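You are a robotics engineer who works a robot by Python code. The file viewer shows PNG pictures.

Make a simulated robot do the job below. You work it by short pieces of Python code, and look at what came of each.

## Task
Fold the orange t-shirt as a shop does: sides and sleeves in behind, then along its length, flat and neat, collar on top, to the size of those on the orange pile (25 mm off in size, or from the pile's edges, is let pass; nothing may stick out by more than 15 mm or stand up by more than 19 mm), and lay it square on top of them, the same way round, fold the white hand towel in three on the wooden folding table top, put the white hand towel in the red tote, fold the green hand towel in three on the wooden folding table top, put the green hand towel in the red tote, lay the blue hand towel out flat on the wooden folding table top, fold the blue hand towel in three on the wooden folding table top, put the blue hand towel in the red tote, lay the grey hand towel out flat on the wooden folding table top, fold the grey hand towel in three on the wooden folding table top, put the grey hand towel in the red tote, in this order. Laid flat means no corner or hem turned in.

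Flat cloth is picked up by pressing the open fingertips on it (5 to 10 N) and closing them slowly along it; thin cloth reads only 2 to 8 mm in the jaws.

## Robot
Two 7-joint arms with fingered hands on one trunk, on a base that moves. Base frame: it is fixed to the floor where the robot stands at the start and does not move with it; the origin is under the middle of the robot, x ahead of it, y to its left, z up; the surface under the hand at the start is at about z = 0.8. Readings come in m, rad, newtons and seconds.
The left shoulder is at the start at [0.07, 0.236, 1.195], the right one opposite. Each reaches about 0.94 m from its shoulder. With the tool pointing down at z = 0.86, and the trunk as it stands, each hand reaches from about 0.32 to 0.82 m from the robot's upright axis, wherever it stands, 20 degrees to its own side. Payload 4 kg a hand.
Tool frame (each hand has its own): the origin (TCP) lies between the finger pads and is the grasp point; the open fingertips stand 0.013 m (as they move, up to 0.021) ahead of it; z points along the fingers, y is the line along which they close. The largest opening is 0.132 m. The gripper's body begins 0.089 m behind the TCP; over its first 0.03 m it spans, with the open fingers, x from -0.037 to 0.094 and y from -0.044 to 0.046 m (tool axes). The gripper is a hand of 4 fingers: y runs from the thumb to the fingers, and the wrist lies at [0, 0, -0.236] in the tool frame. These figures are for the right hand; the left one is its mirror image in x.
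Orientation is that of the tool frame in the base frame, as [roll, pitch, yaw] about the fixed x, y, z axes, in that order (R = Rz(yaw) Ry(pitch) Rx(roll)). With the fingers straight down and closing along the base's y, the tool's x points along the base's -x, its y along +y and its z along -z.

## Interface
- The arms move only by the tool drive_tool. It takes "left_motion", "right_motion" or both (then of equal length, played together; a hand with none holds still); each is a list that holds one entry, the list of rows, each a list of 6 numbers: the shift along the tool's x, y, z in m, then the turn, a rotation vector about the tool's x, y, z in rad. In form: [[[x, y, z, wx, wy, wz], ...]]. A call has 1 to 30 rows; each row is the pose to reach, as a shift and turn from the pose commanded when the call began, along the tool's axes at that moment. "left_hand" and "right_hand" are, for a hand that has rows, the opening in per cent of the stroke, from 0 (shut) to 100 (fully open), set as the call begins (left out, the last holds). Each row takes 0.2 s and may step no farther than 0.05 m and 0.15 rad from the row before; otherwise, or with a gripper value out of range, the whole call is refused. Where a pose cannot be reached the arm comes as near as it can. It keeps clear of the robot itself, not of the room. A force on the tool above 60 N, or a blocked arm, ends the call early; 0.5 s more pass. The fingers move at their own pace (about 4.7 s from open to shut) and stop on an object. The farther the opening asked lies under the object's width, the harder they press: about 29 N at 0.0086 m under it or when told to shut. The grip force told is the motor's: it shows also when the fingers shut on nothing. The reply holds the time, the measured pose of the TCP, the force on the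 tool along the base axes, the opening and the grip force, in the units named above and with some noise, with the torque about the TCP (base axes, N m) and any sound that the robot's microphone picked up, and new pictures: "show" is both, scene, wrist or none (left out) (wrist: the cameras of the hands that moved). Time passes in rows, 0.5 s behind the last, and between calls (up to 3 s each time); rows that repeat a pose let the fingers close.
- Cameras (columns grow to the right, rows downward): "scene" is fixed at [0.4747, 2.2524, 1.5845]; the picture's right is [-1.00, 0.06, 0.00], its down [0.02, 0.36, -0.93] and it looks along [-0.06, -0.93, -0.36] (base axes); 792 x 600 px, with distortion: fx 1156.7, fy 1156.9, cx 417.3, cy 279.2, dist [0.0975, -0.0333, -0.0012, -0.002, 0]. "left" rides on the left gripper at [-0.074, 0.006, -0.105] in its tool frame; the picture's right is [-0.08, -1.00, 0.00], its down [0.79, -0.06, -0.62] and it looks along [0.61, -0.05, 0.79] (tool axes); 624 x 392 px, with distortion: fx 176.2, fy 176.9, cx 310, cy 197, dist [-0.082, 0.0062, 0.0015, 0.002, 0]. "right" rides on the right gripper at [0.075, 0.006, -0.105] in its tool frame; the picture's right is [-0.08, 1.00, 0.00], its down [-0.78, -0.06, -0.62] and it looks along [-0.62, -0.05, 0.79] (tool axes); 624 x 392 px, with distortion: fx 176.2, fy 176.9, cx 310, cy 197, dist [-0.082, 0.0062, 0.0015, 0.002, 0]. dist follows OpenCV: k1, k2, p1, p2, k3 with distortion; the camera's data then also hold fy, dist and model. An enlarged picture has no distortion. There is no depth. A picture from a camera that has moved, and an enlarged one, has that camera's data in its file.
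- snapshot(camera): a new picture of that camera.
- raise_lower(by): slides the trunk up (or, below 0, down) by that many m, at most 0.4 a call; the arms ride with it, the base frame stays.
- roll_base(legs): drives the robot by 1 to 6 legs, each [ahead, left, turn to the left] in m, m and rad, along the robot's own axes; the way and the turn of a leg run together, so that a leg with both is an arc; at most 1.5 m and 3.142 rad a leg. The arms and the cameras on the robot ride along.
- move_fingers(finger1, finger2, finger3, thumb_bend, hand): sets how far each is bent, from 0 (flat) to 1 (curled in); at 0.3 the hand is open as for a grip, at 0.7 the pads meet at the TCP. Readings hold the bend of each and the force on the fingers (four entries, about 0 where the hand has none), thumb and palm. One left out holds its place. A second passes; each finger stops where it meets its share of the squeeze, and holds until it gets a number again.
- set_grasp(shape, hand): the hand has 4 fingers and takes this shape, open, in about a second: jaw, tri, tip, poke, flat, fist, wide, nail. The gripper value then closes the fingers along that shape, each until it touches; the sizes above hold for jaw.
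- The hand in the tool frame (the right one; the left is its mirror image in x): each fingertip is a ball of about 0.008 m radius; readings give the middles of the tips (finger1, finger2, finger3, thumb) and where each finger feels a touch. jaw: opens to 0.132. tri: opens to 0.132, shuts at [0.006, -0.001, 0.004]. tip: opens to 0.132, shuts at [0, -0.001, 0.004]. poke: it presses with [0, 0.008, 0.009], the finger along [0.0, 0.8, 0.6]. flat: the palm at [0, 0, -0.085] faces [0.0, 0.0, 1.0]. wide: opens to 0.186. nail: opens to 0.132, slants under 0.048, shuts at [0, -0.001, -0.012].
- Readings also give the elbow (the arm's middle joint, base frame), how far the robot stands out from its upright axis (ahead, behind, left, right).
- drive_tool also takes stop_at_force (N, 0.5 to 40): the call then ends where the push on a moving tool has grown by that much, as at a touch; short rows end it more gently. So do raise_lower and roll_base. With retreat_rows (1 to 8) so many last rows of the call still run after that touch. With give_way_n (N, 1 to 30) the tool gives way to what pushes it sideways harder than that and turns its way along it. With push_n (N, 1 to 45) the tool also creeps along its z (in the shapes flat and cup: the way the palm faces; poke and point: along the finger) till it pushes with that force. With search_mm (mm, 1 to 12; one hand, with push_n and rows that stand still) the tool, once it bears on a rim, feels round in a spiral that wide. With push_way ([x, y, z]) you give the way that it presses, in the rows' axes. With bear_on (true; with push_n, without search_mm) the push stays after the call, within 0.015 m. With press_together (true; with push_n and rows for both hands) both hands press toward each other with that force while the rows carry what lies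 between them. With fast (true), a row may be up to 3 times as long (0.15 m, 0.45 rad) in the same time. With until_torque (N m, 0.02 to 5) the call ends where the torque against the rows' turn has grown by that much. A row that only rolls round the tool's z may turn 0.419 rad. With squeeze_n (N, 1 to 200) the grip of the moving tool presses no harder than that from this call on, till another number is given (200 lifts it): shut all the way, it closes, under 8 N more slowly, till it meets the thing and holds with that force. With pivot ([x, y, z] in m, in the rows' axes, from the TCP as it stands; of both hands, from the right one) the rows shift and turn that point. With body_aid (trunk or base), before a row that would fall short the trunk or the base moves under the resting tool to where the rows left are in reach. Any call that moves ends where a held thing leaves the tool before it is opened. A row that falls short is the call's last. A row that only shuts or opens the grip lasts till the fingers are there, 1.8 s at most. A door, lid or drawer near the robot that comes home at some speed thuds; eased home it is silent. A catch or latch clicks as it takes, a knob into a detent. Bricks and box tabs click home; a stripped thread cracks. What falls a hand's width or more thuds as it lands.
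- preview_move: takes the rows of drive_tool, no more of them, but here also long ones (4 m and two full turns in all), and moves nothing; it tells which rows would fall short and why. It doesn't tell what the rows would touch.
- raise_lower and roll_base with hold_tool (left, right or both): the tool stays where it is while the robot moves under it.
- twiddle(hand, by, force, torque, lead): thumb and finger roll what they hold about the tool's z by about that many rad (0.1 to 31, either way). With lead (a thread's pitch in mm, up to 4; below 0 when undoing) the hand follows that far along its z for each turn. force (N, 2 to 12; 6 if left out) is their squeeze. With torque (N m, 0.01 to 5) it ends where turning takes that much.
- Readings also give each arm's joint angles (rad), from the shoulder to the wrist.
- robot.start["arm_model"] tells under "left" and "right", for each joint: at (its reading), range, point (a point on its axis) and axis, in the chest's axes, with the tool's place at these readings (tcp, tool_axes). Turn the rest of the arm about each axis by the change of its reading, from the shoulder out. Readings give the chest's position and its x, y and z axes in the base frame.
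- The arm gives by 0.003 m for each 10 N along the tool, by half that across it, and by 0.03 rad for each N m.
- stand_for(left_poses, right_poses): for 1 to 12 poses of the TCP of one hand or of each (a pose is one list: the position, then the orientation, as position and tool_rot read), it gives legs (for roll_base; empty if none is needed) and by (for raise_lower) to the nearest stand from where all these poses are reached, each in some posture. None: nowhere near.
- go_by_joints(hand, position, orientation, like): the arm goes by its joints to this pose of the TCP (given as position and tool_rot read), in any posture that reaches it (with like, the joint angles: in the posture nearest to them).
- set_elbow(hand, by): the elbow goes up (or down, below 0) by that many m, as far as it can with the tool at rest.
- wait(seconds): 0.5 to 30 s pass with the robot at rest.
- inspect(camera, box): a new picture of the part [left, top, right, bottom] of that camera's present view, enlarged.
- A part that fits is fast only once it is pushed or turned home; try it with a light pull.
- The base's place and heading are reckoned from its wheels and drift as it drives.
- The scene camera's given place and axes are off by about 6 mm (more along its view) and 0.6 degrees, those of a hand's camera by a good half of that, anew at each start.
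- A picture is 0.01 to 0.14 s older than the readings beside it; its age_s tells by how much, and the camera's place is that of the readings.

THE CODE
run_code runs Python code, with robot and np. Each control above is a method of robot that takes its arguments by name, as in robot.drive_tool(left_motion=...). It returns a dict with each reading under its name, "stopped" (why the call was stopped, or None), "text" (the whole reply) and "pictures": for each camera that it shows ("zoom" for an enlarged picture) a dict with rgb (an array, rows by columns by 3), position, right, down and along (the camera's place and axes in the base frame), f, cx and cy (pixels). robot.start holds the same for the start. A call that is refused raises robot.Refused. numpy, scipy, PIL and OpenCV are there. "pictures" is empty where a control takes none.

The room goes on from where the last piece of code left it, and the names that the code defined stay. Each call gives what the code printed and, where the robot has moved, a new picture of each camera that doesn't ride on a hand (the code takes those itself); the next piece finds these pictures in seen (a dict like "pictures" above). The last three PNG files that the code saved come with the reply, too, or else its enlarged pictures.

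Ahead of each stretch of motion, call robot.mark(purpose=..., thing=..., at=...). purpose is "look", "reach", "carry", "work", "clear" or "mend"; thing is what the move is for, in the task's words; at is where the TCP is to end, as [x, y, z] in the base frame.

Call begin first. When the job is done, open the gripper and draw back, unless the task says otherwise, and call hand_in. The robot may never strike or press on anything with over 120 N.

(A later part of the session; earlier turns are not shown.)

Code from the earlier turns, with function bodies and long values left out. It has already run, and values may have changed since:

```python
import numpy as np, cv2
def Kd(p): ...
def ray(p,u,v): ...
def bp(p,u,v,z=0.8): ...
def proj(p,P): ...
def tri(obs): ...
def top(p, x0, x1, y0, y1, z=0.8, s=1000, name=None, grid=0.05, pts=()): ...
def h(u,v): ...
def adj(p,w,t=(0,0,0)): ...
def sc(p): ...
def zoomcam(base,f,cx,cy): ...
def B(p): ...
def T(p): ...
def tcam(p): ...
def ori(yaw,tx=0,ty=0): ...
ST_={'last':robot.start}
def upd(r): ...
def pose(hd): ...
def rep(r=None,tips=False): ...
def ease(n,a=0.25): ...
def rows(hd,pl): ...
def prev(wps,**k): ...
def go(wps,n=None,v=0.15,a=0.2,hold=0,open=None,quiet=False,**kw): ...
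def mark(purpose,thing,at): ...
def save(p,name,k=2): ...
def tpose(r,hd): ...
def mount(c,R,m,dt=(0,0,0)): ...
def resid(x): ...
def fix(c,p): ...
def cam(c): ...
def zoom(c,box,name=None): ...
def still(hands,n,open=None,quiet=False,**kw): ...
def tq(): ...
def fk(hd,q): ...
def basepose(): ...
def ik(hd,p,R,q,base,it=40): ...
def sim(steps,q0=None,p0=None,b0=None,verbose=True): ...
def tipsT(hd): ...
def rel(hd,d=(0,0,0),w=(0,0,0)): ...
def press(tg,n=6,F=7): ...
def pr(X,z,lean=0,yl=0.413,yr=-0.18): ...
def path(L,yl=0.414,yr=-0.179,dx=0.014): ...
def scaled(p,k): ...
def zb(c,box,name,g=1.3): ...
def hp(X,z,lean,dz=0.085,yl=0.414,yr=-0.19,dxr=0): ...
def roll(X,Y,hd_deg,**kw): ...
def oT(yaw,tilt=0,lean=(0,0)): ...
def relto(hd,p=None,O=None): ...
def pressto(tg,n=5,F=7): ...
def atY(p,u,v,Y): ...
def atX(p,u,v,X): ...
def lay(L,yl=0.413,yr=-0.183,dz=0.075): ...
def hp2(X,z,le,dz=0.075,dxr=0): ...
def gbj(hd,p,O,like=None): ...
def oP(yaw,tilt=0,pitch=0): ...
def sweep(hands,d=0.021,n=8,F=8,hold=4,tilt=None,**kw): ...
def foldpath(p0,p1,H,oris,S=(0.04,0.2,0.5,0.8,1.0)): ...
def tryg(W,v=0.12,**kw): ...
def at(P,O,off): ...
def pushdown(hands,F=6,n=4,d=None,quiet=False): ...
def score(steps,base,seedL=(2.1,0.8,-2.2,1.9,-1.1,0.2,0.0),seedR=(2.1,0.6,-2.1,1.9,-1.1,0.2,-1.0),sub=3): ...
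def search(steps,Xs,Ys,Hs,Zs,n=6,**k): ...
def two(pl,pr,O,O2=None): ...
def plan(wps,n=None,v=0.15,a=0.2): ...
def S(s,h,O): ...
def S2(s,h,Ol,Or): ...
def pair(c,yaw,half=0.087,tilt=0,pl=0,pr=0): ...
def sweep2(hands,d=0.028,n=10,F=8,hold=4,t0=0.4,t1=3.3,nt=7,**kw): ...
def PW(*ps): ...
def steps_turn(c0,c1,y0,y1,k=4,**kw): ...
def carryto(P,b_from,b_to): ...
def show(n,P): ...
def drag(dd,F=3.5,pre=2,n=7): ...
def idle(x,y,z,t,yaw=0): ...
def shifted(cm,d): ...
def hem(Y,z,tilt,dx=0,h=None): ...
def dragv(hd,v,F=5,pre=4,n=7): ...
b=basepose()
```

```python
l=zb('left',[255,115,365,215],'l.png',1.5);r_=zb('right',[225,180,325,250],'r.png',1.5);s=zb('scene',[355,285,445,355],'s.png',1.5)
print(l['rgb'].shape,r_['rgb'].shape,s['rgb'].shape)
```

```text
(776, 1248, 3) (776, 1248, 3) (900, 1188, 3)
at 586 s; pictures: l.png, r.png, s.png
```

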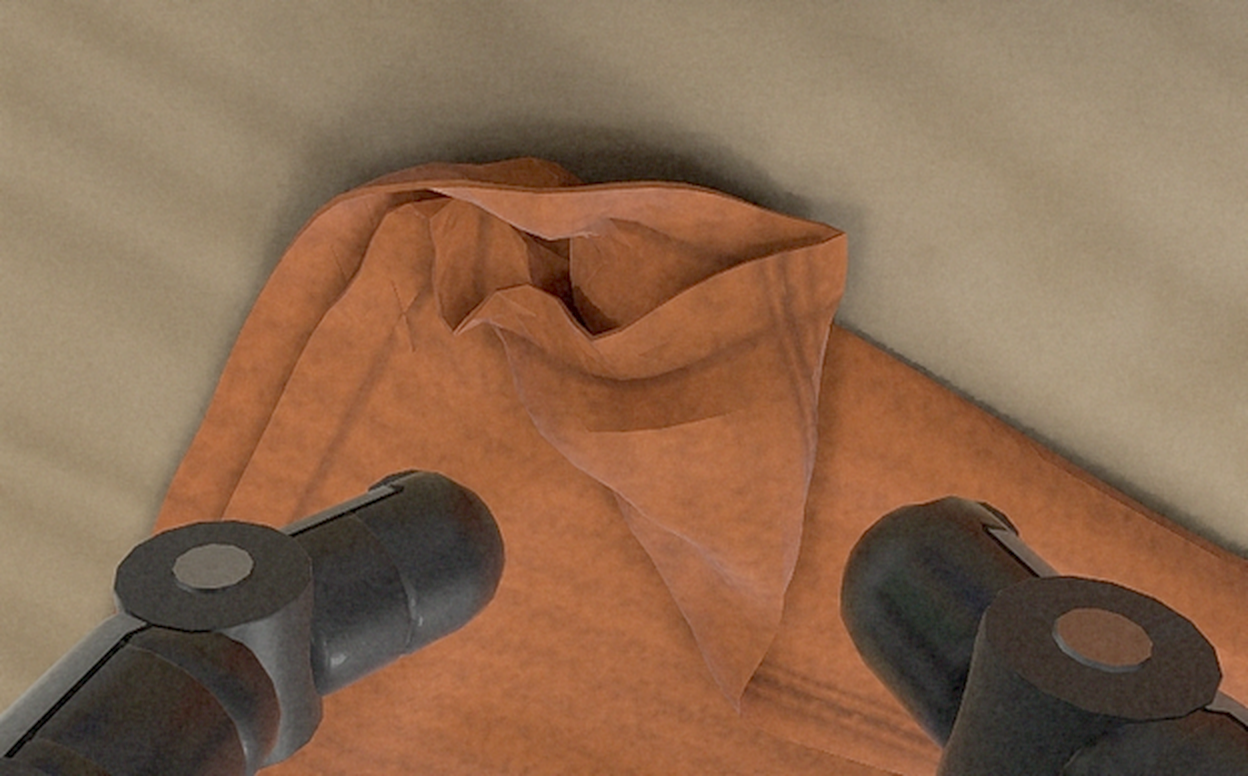

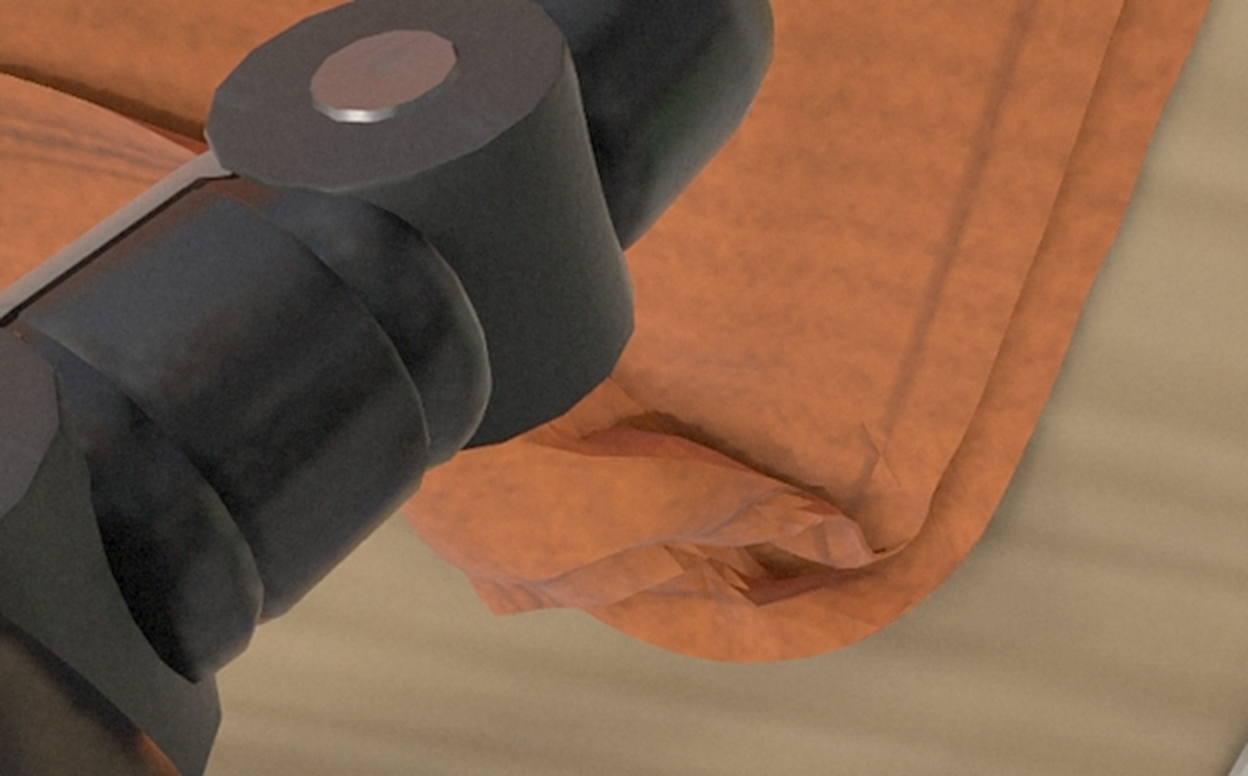

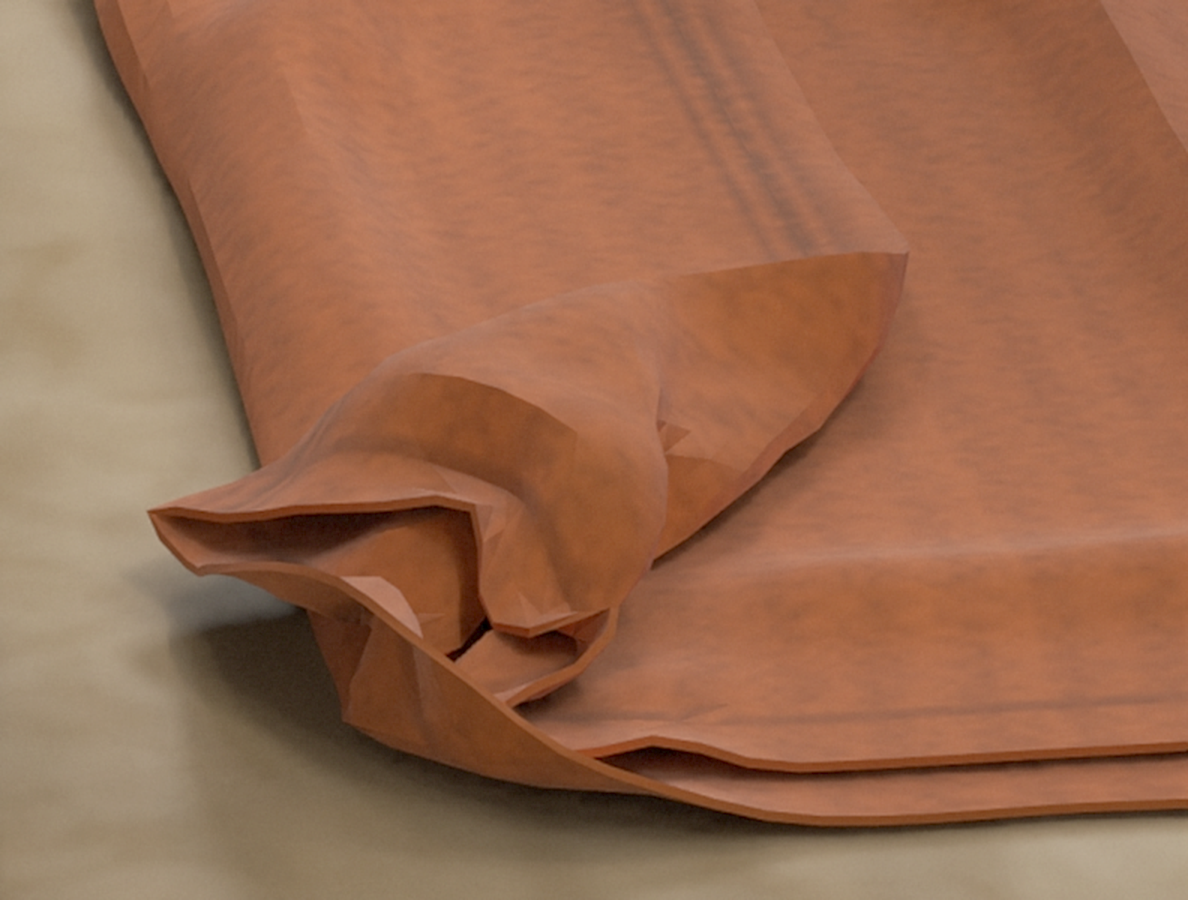

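```python
print('tip',tri([(l,846,234),(s,149,512)]),tri([(l,846,234),(r_,497,614)]))
print('root',tri([(l,740,708),(s,908,253)]))
print('notch',tri([(l,594,338),(s,474,507)]))
print('notch2',tri([(l,454,332),(s,530,636)]))
lf,rf,sf=l,r_,s
l=zb('left',[225,205,305,270],'l.png',1.5);r_=zb('right',[265,65,375,150],'r.png',1.5);s=zb('scene',[480,280,570,350],'s.png',1.5)
```

```text
tip (array([0.46641977, 0.42698657, 0.81943642]), [np.float64(0.0037361682223361406), np.float64(0.003736168222336105)]) (array([0.46145867, 0.42258401, 0.81433757]), [np.float64(0.0022170774325483617), np.float64(0.00221707743254843)])
root (array([0.36286014, 0.3874434 , 0.83308712]), [np.float64(0.0006185226742292109), np.float64(0.0006185226742291645)])
notch (array([0.42933326, 0.4611694 , 0.83247149]), [np.float64(0.0029604168964085923), np.float64(0.002960416896408712)])
notch2 (array([0.42076226, 0.48444016, 0.82682304]), [np.float64(0.008266067412039313), np.float64(0.008266067412039248)])
at 586 s; pictures: l.png, r.png, s.png
```

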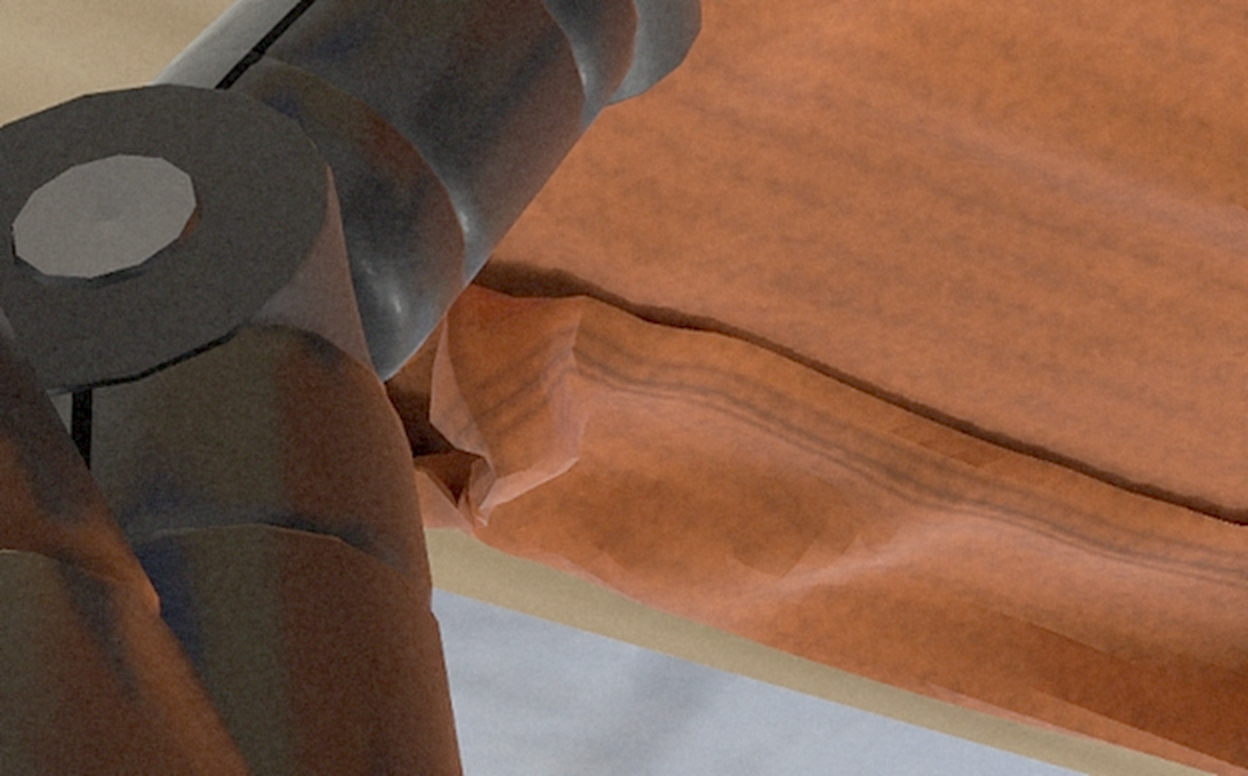

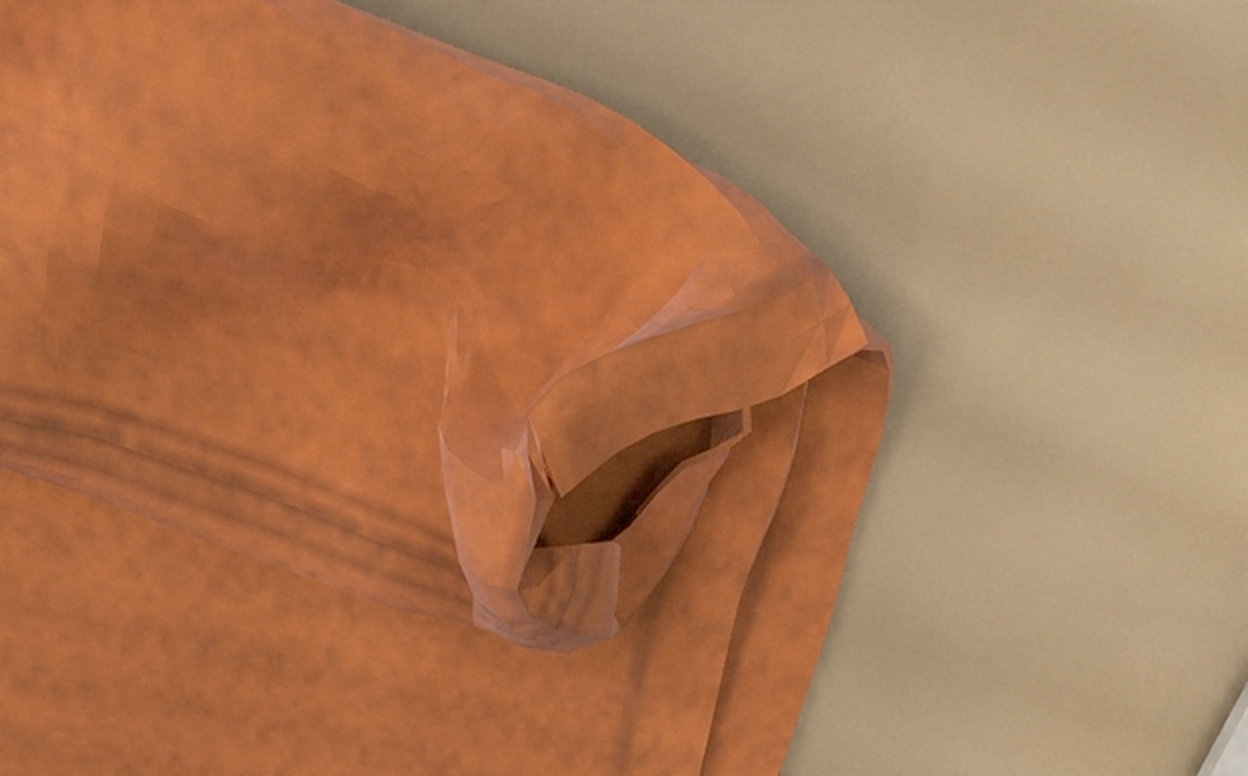

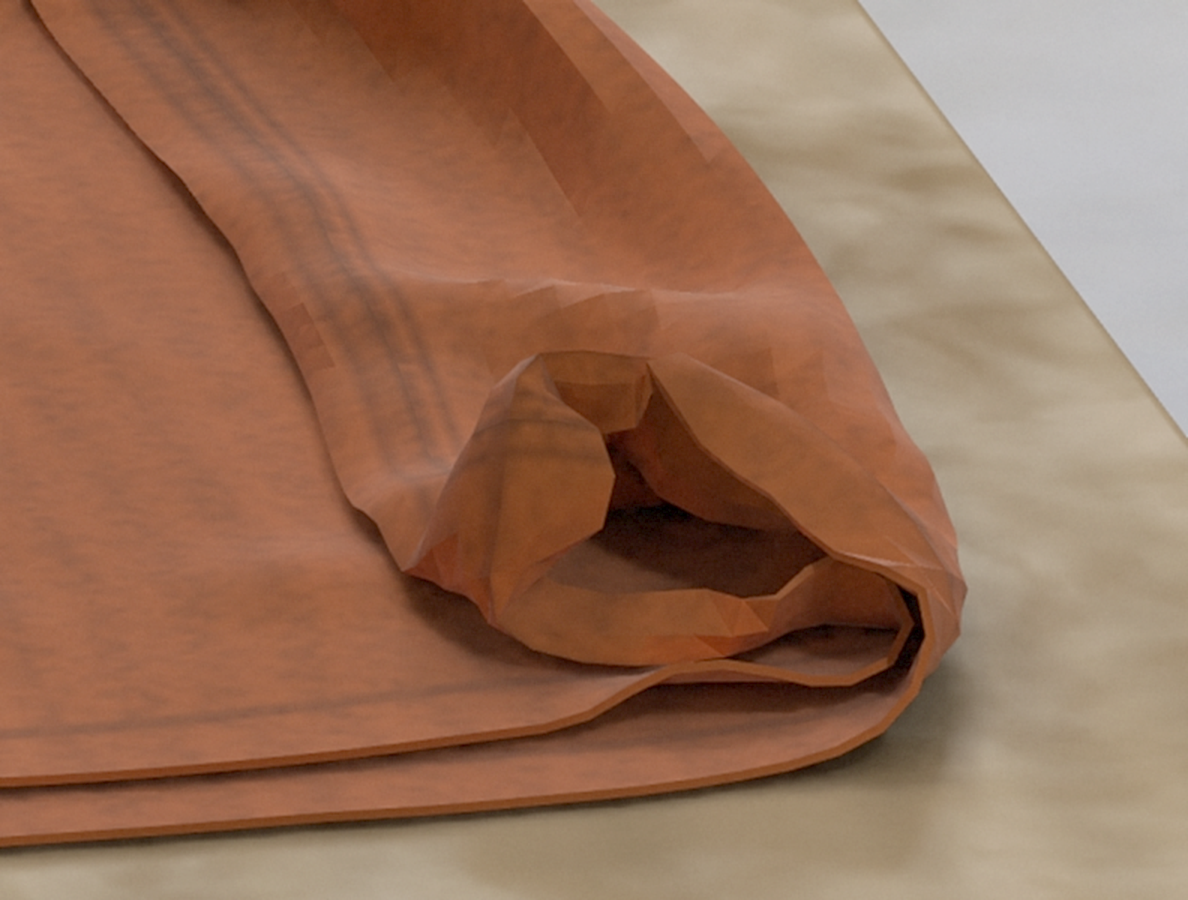

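```python
print('seam end',tri([(r_,618,545),(s,612,475)]))
print('seam end low',tri([(r_,618,632),(s,604,530)]))
print('top',tri([(r_,522,595),(s,537,354)]), tri([(r_,520,450),(s,537,354)]))
print('top2',tri([(r_,532,425),(s,650,360)]),tri([(l,487,465),(s,537,354)]))
print('base',tri([(r_,475,620),(s,352,505)]),tri([(l,583,300),(r_,475,620)]))
print('corner',tri([(r_,888,355),(s,922,690)]))
R0=cam('right');L0=cam('left');S0=zoom('scene',[335,190,565,360])
top(R0,0.10,0.52,0.0,0.58,0.806,2000,'a.png');top(L0,0.10,0.52,0.0,0.58,0.806,2000,'b.png');top(S0,0.10,0.52,-0.25,0.58,0.806,1400,'c.png');
```

```text
seam end (array([0.19950991, 0.46781194, 0.83190578]), [np.float64(0.004190241045909502), np.float64(0.004190241045909636)])
seam end low (array([0.2075013 , 0.47384921, 0.82871006]), [np.float64(0.0013472883169961855), np.float64(0.0013472883169961367)])
top (array([0.20696173, 0.4549366 , 0.84395485]), [np.float64(0.004103140954810475), np.float64(0.004103140954810571)]) (array([0.19689026, 0.44733829, 0.83855876]), [np.float64(0.011995595575100142), np.float64(0.011995595575100253)])
top2 (array([0.18777547, 0.44979032, 0.83964796]), [np.float64(0.006505716071585134), np.float64(0.006505716071585029)]) (array([0.21466926, 0.46703739, 0.84983215]), [np.float64(0.0008839748909884367), np.float64(0.0008839748909884768)])
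base (array([0.22487187, 0.44844651, 0.81915513]), [np.float64(0.008815740689201032), np.float64(0.008815740689200971)]) (array([0.21813027, 0.45554622, 0.81100543]), [np.float64(0.003932407266967832), np.float64(0.003932407266967978)])
corner (array([0.1663418 , 0.50108076, 0.81436011]), [np.float64(0.003869550376558785), np.float64(0.003869550376558806)])
at 586 s; pictures: a.png, b.png, c.png
```

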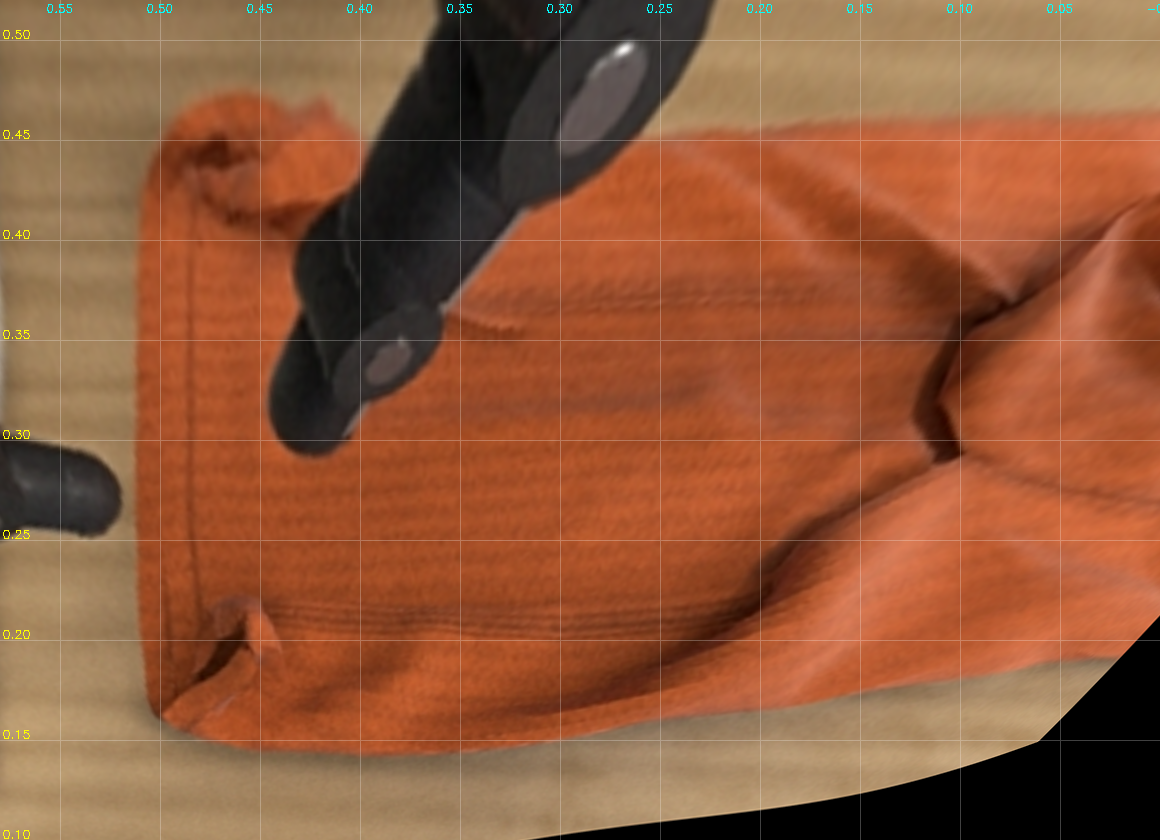

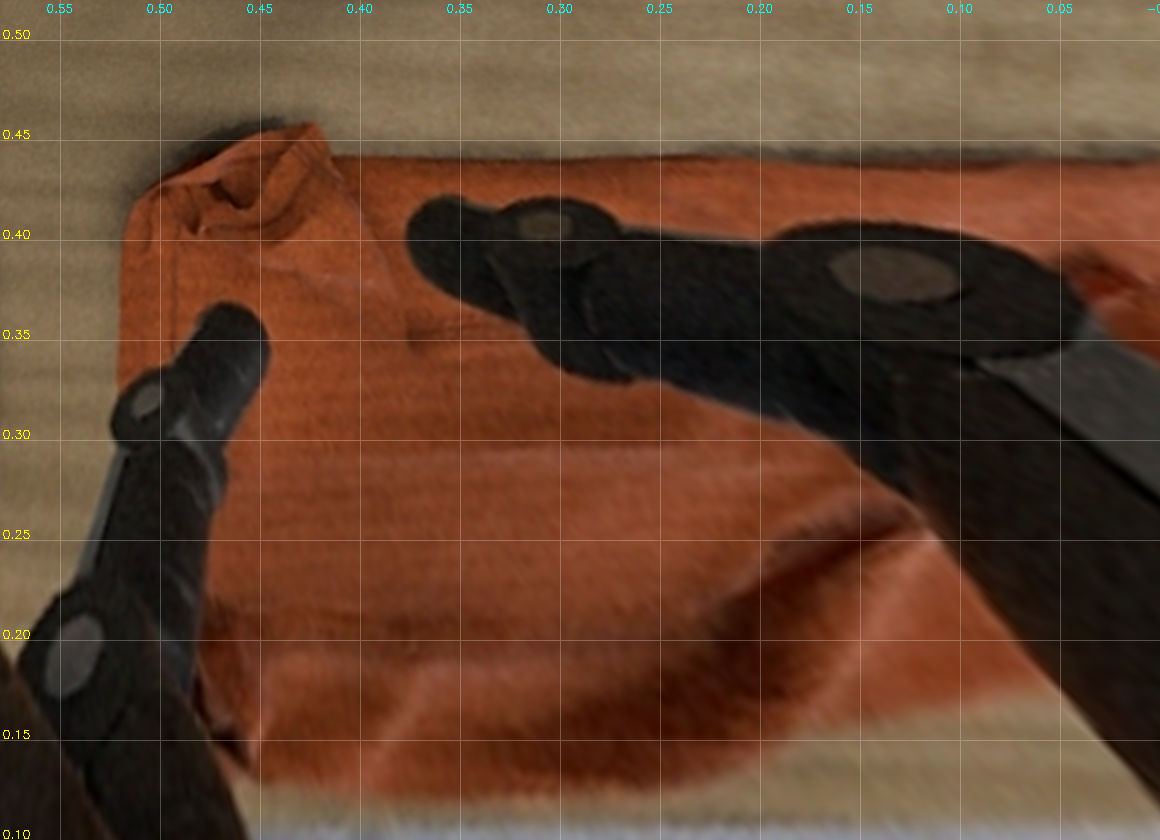

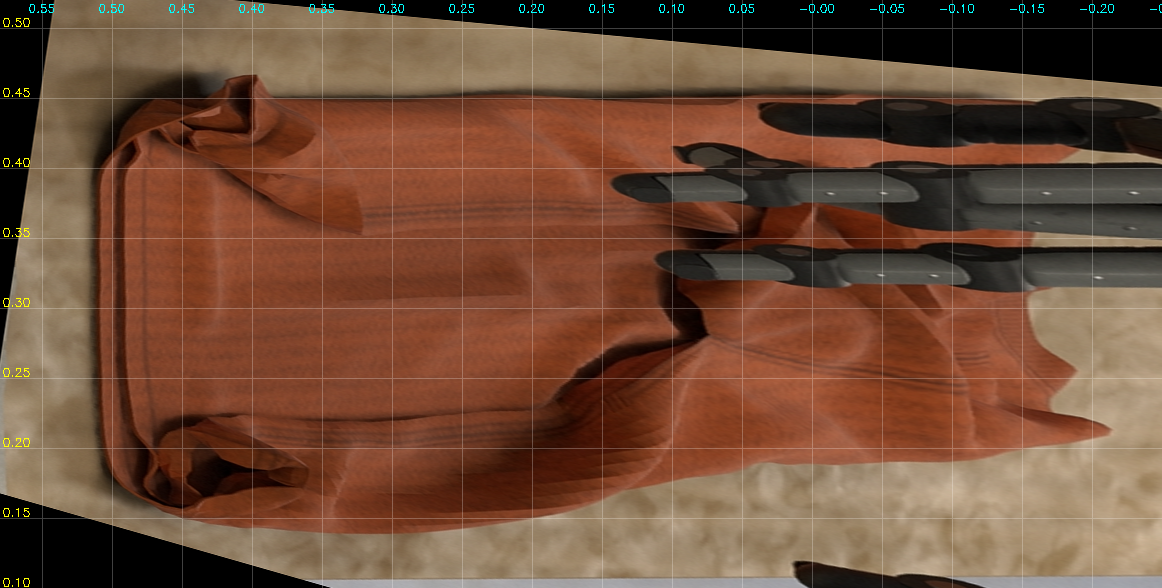

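```python
print(ST_['last']['left_fingertips'],ST_['last']['right_fingertips'])
u=np.array([-np.sin(np.radians(55)),np.cos(np.radians(55)),0])
tip=np.array([0.458,0.422,0.0])
O=oP(55,-30)
th=np.array(ST_['last']['left_fingertips'][3])
P0=at(tip-u*0.020+[0,0,0.835],O,th);P1=at(tip-u*0.020+[0,0,0.816],O,th)
Oe=oP(40,4)
steps=[(None,{'left':P0}),(None,{'left':P1}),(None,{'left':((0.40,0.465,0.875),oP(50,-10))}),(None,{'left':((0.345,0.50,0.83),Oe)})]
sim(steps);print(P0[0],P1[0])
prev({'left':[P0,P1]})
```

```text
[[-0.023, 0.1003, -0.0105], [-0.0002, 0.0238, 0.0061], [0.0224, 0.1034, -0.0118], [-0.0001, -0.0263, 0.0023]] [[0.0233, 0.1021, -0.0125], [0.0004, 0.024, 0.0043], [-0.0236, 0.0988, -0.0095], [-0.0005, -0.0255, 0.0042]]
base [ -0.07   0.58 -44.5    1.25] gap 0.26 | l err 0.000 q [1.7, 0.5, -2.3, 1.3, -1.3, 0.7, -0.7] elb [0.47, 0.56, 1.27] | r err 0.000 q [2.0, -0.2, -1.8, 2.1, -1.1, 0.2, 1.1] elb [0.1, 0.22, 1.38]
base [ -0.07   0.58 -44.5    1.25] gap 0.28 | l err 0.000 q [1.7, 0.4, -2.3, 1.2, -1.2, 0.7, -0.7] elb [0.46, 0.56, 1.26] | r err 0.000 q [2.0, -0.2, -1.8, 2.1, -1.1, 0.3, 1.1] elb [0.1, 0.22, 1.39]
base [ -0.07   0.58 -44.5    1.25] gap 0.21 | l err 0.000 q [1.9, 0.8, -2.2, 2.0, -1.2, 0.2, -0.3] elb [0.49, 0.68, 1.31] | r err 0.000 q [2.0, -0.2, -1.8, 2.1, -1.1, 0.3, 1.2] elb [0.1, 0.22, 1.4]
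base [ -0.07   0.58 -44.5    1.25] gap 0.14 | l err 0.000 q [1.8, 0.9, -2.3, 2.4, -1.1, -0.3, -0.3] elb [0.49, 0.71, 1.27] | r err 0.000 q [2.1, -0.2, -1.8, 2.1, -1.1, 0.3, 1.2] elb [0.1, 0.22, 1.4]
[0.45661032 0.42285099 0.85014186] [0.45661032 0.42285099 0.83114186]
every row is in reach
left fingertips at the last pose, as now bent (base frame): [[0.356, 0.523, 0.891], [0.396, 0.473, 0.839], [0.332, 0.483, 0.893], [0.434, 0.452, 0.815]]
at 586 s; pictures: scene
```

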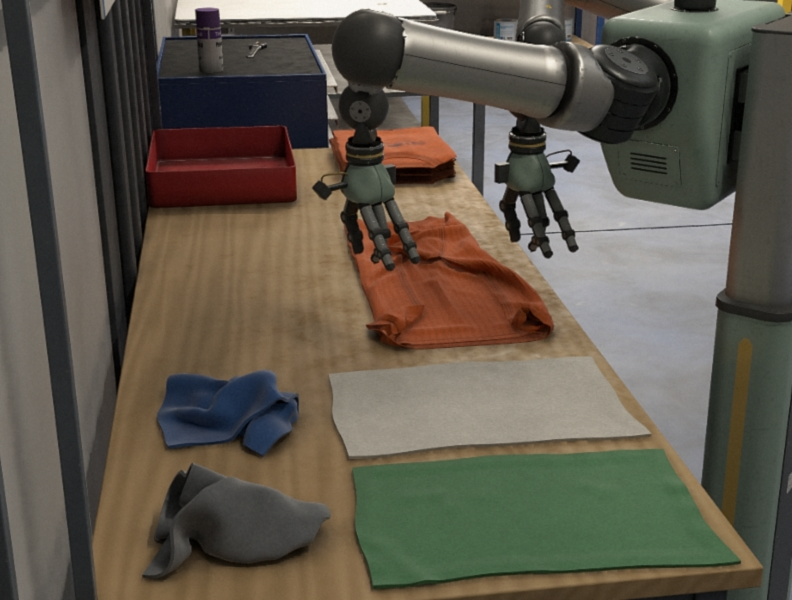

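```python
mark('mend','orange t-shirt, far hem corner',P1[0])
go({'left':[P0,P1]},v=0.12,a=0.3,hold=1);tq();print(tipsT('left').round(4))
l=zb('left',[215,110,405,250],'l.png',1.5);s=zb('scene',[335,275,435,355],'s.png',1.5);r_=zb('right',[225,180,325,250],'r.png',1.5)
```

```text
t 588.8 stopped None base [-0.1202, 0.5676, -0.685] chest z 1.2489
  left [0.4564 0.4213 0.8306] z [-0.41  0.28 -0.87] y [-0.71  0.5   0.5 ] F [-0.3  0.6  0.8] w 0.0337 g 0.1 ff [0.0, 0.0, 0.0, 0.0, 0.0, 0.0] q [ 1.67  0.46 -2.28  1.28 -1.28  0.69 -0.7 ] elb [0.47 0.56 1.26]
  right [0.2016 0.4584 0.96  ] z [ 0.   -0.01 -1.  ] y [-0.34  0.94 -0.01] F [0.1 0.4 0. ] w 0.0321 g 0.1 ff [0.0, 0.0, 0.0, 0.0, 0.0, 0.0] q [ 1.95 -0.19 -1.73  2.08 -1.2   0.21  1.16] elb [0.11 0.21 1.37]
   left tool torque [ 0.19  0.   -0.07] tool F [-0.3  1.  -0.4]
   right tool torque [0.09 0.03 0.01] tool F [-0.3  0.3 -0. ]
[[0.4028 0.4872 0.8896]
 [0.4371 0.4351 0.8372]
 [0.375  0.4512 0.8924]
 [0.4741 0.4089 0.8155]]
at 589 s; pictures: scene, l.png, s.png, r.png
```

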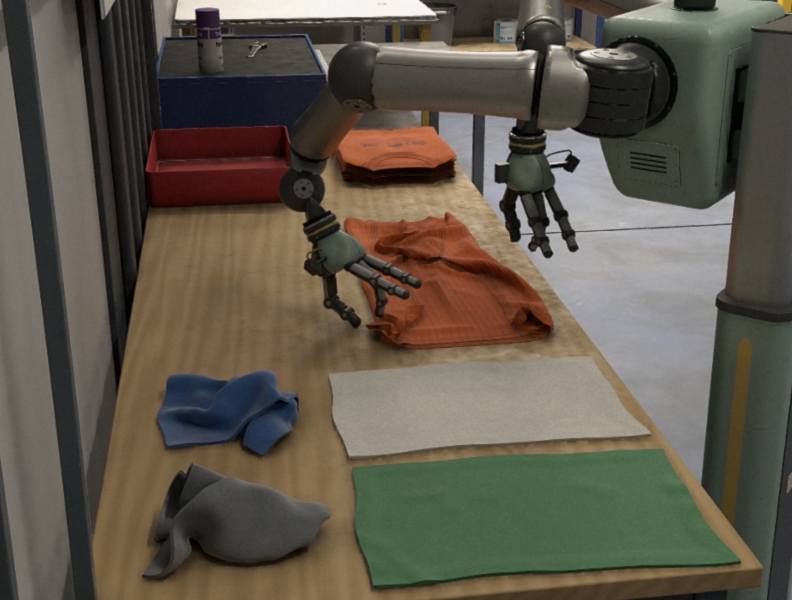

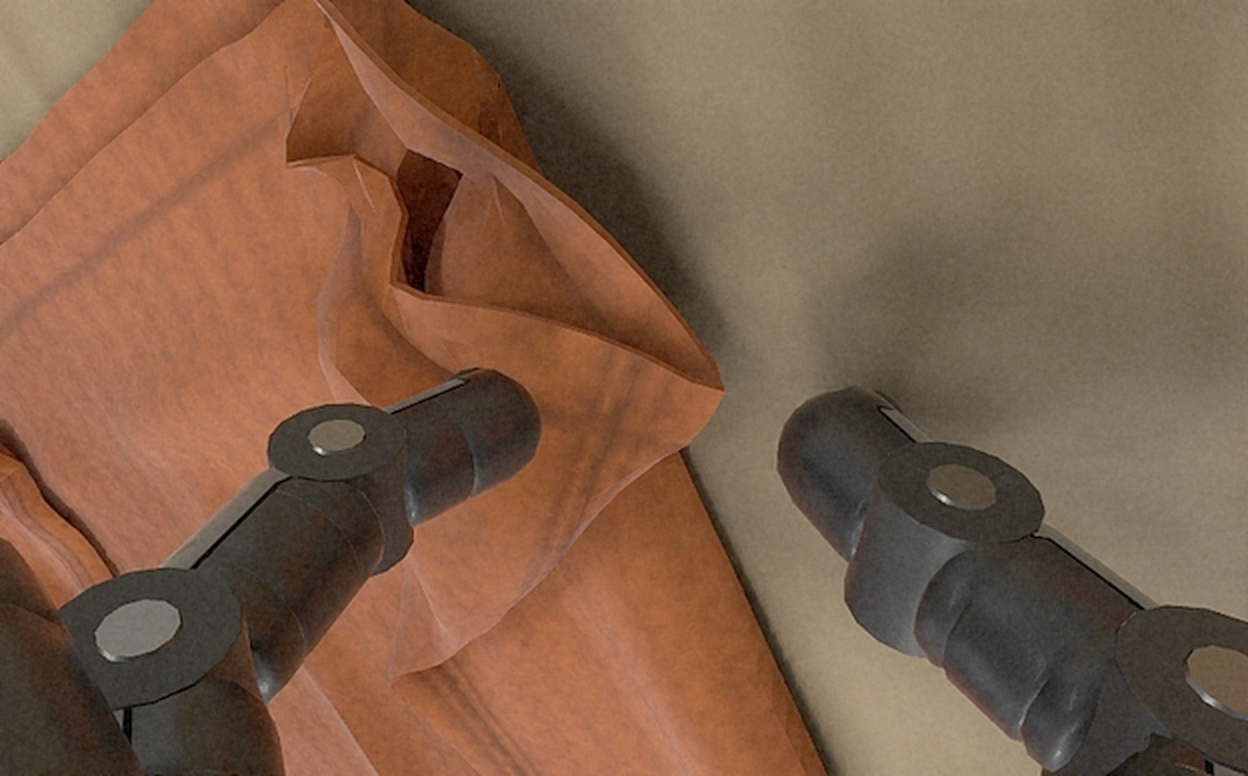

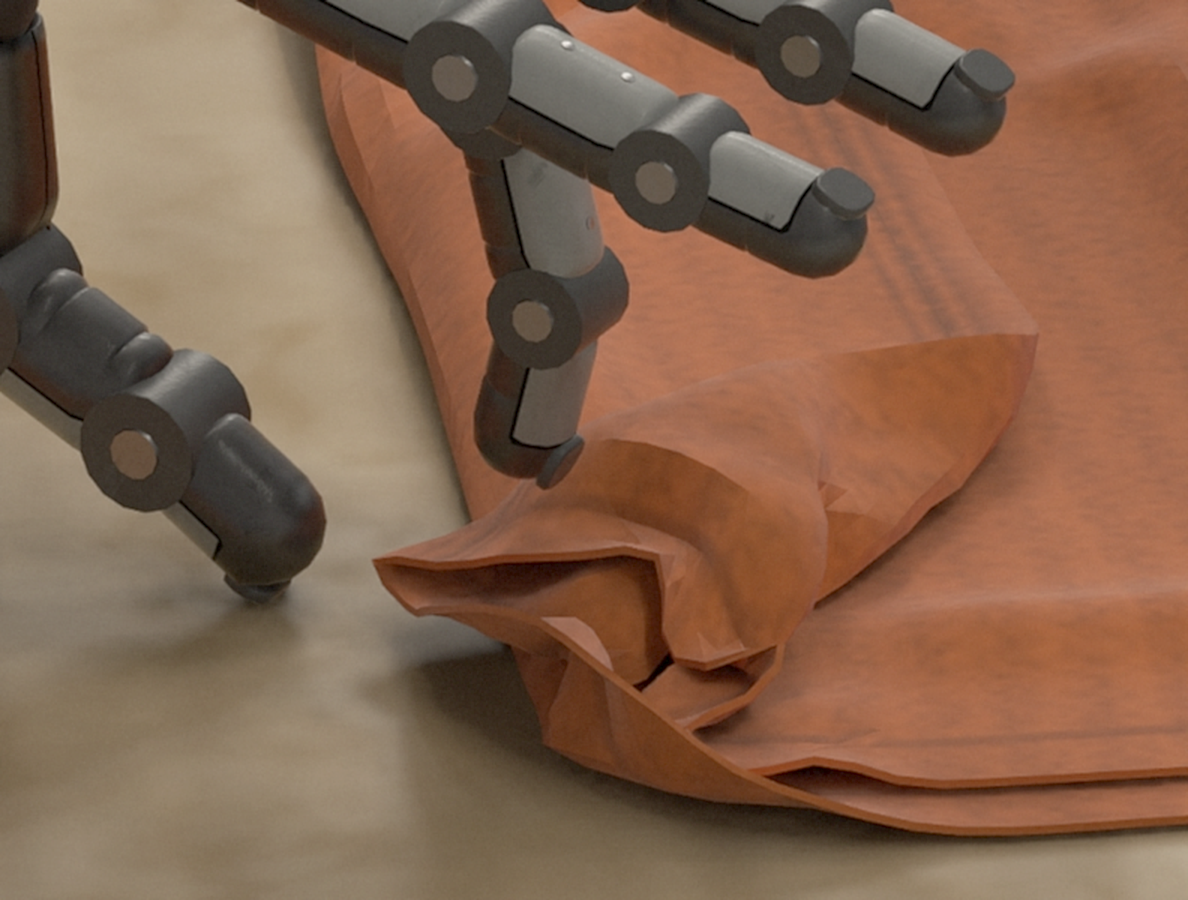

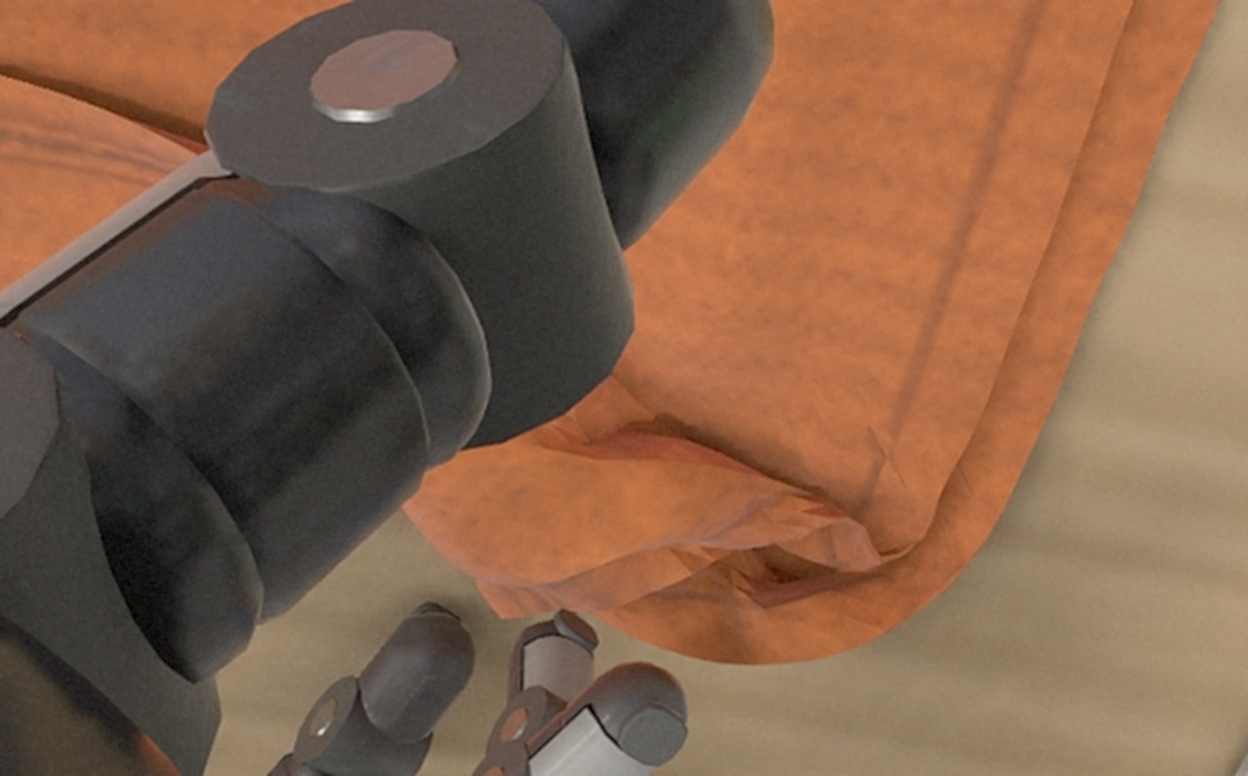

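```python
X,res=tri([(l,724,390),(lf,846,234)]);print(X,res, tri([(l,724,390),(s,375,560)]))
thc=np.array([0,-0.0095,0.004])
tp=np.array([0.4565,0.4225,0])
O1=oP(55,-30)
A=at(tp-u*0.008+[0,0,0.8135],O1,th)
Bq=at(tp+u*0.004+[0,0,0.8155],O1,(th+thc)/2)
C=at(tp+u*0.011+[0,0,0.8175],oP(55,-26),thc)
print(A[0],Bq[0],C[0])
rw=[relto('left',*A),relto('left',*A)]
upd(robot.drive_tool(left_motion=[rw]));rep()
p0=pose('left')[0]
rw=[relto('left',p0+(C[0]-p0)*f,oP(55,-30+4*f)) for f in np.linspace(0,1,6)[1:]];rw+=[rw[-1]]*4
upd(robot.drive_tool(left_motion=[rw],left_hand=0));rep(tips=True)
l=zb('left',[215,110,405,250],'l.png',1.5);s=zb('scene',[335,275,435,355],'s.png',1.5)
```

```text
[0.46229405 0.42531908 0.81901895] [np.float64(0.0011535136828819841), np.float64(0.0011535136828820978)] (array([0.46694827, 0.42574686, 0.8203549 ]), [np.float64(0.0034551734830039313), np.float64(0.003455173483004012)])
[0.44528049 0.43023391 0.82864186] [0.4417865  0.43274146 0.82717798] [0.44193133 0.43270109 0.8252597 ]
t 589.3 stopped None base [-0.1202, 0.5676, -0.685] chest z 1.249
  left [0.4454 0.4306 0.8295] z [-0.41  0.29 -0.87] y [-0.71  0.5   0.5 ] F [0.  0.4 1.9] w 0.0334 g 0.0 ff [0.0, 0.0, 0.1, 0.0, 0.9, 0.0] q [ 1.67  0.49 -2.26  1.35 -1.28  0.65 -0.66] elb [0.48 0.57 1.26]
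  right [0.2015 0.4588 0.9602] z [ 0.   -0.01 -1.  ] y [-0.34  0.94 -0.01] F [0.2 0.5 0.1] w 0.0321 g 0.1 ff [0.0, 0.1, 0.0, 0.1, 0.0, 0.1] q [ 1.95 -0.19 -1.73  2.08 -1.2   0.21  1.16] elb [0.11 0.21 1.37]
t 591.7 stopped None base [-0.1202, 0.5676, -0.685] chest z 1.2489
  left [0.4421 0.4326 0.8248] z [-0.36  0.25 -0.9 ] y [-0.74  0.51  0.44] F [0.  0.3 1. ] w 0.0 g 24.9 ff [0.1, 0.0, 0.0, 0.1, 0.0, 0.1] q [ 1.68  0.56 -2.22  1.46 -1.23  0.54 -0.57] elb [0.48 0.6  1.26]
    tips [[-0.0231, 0.0998, -0.0099], [-0.0003, 0.0058, 0.0066], [0.0227, 0.1025, -0.0121], [-0.0006, -0.0073, 0.0054]] [0.02, 0.7, 0.01, 0.7]
  right [0.2017 0.4584 0.9601] z [ 0.   -0.01 -1.  ] y [-0.34  0.94 -0.01] F [ 0.1  0.4 -0.1] w 0.0321 g 0.1 ff [0.0, 0.0, 0.0, 0.1, 0.0, 0.0] q [ 1.95 -0.19 -1.73  2.08 -1.2   0.21  1.16] elb [0.11 0.21 1.37]
    tips [[0.0233, 0.1021, -0.0125], [0.0004, 0.024, 0.0043], [-0.0236, 0.0988, -0.0095], [-0.0005, -0.0255, 0.0042]] [0.01, 0.6, 0.03, 0.6]
at 592 s; pictures: scene, l.png, s.png
```

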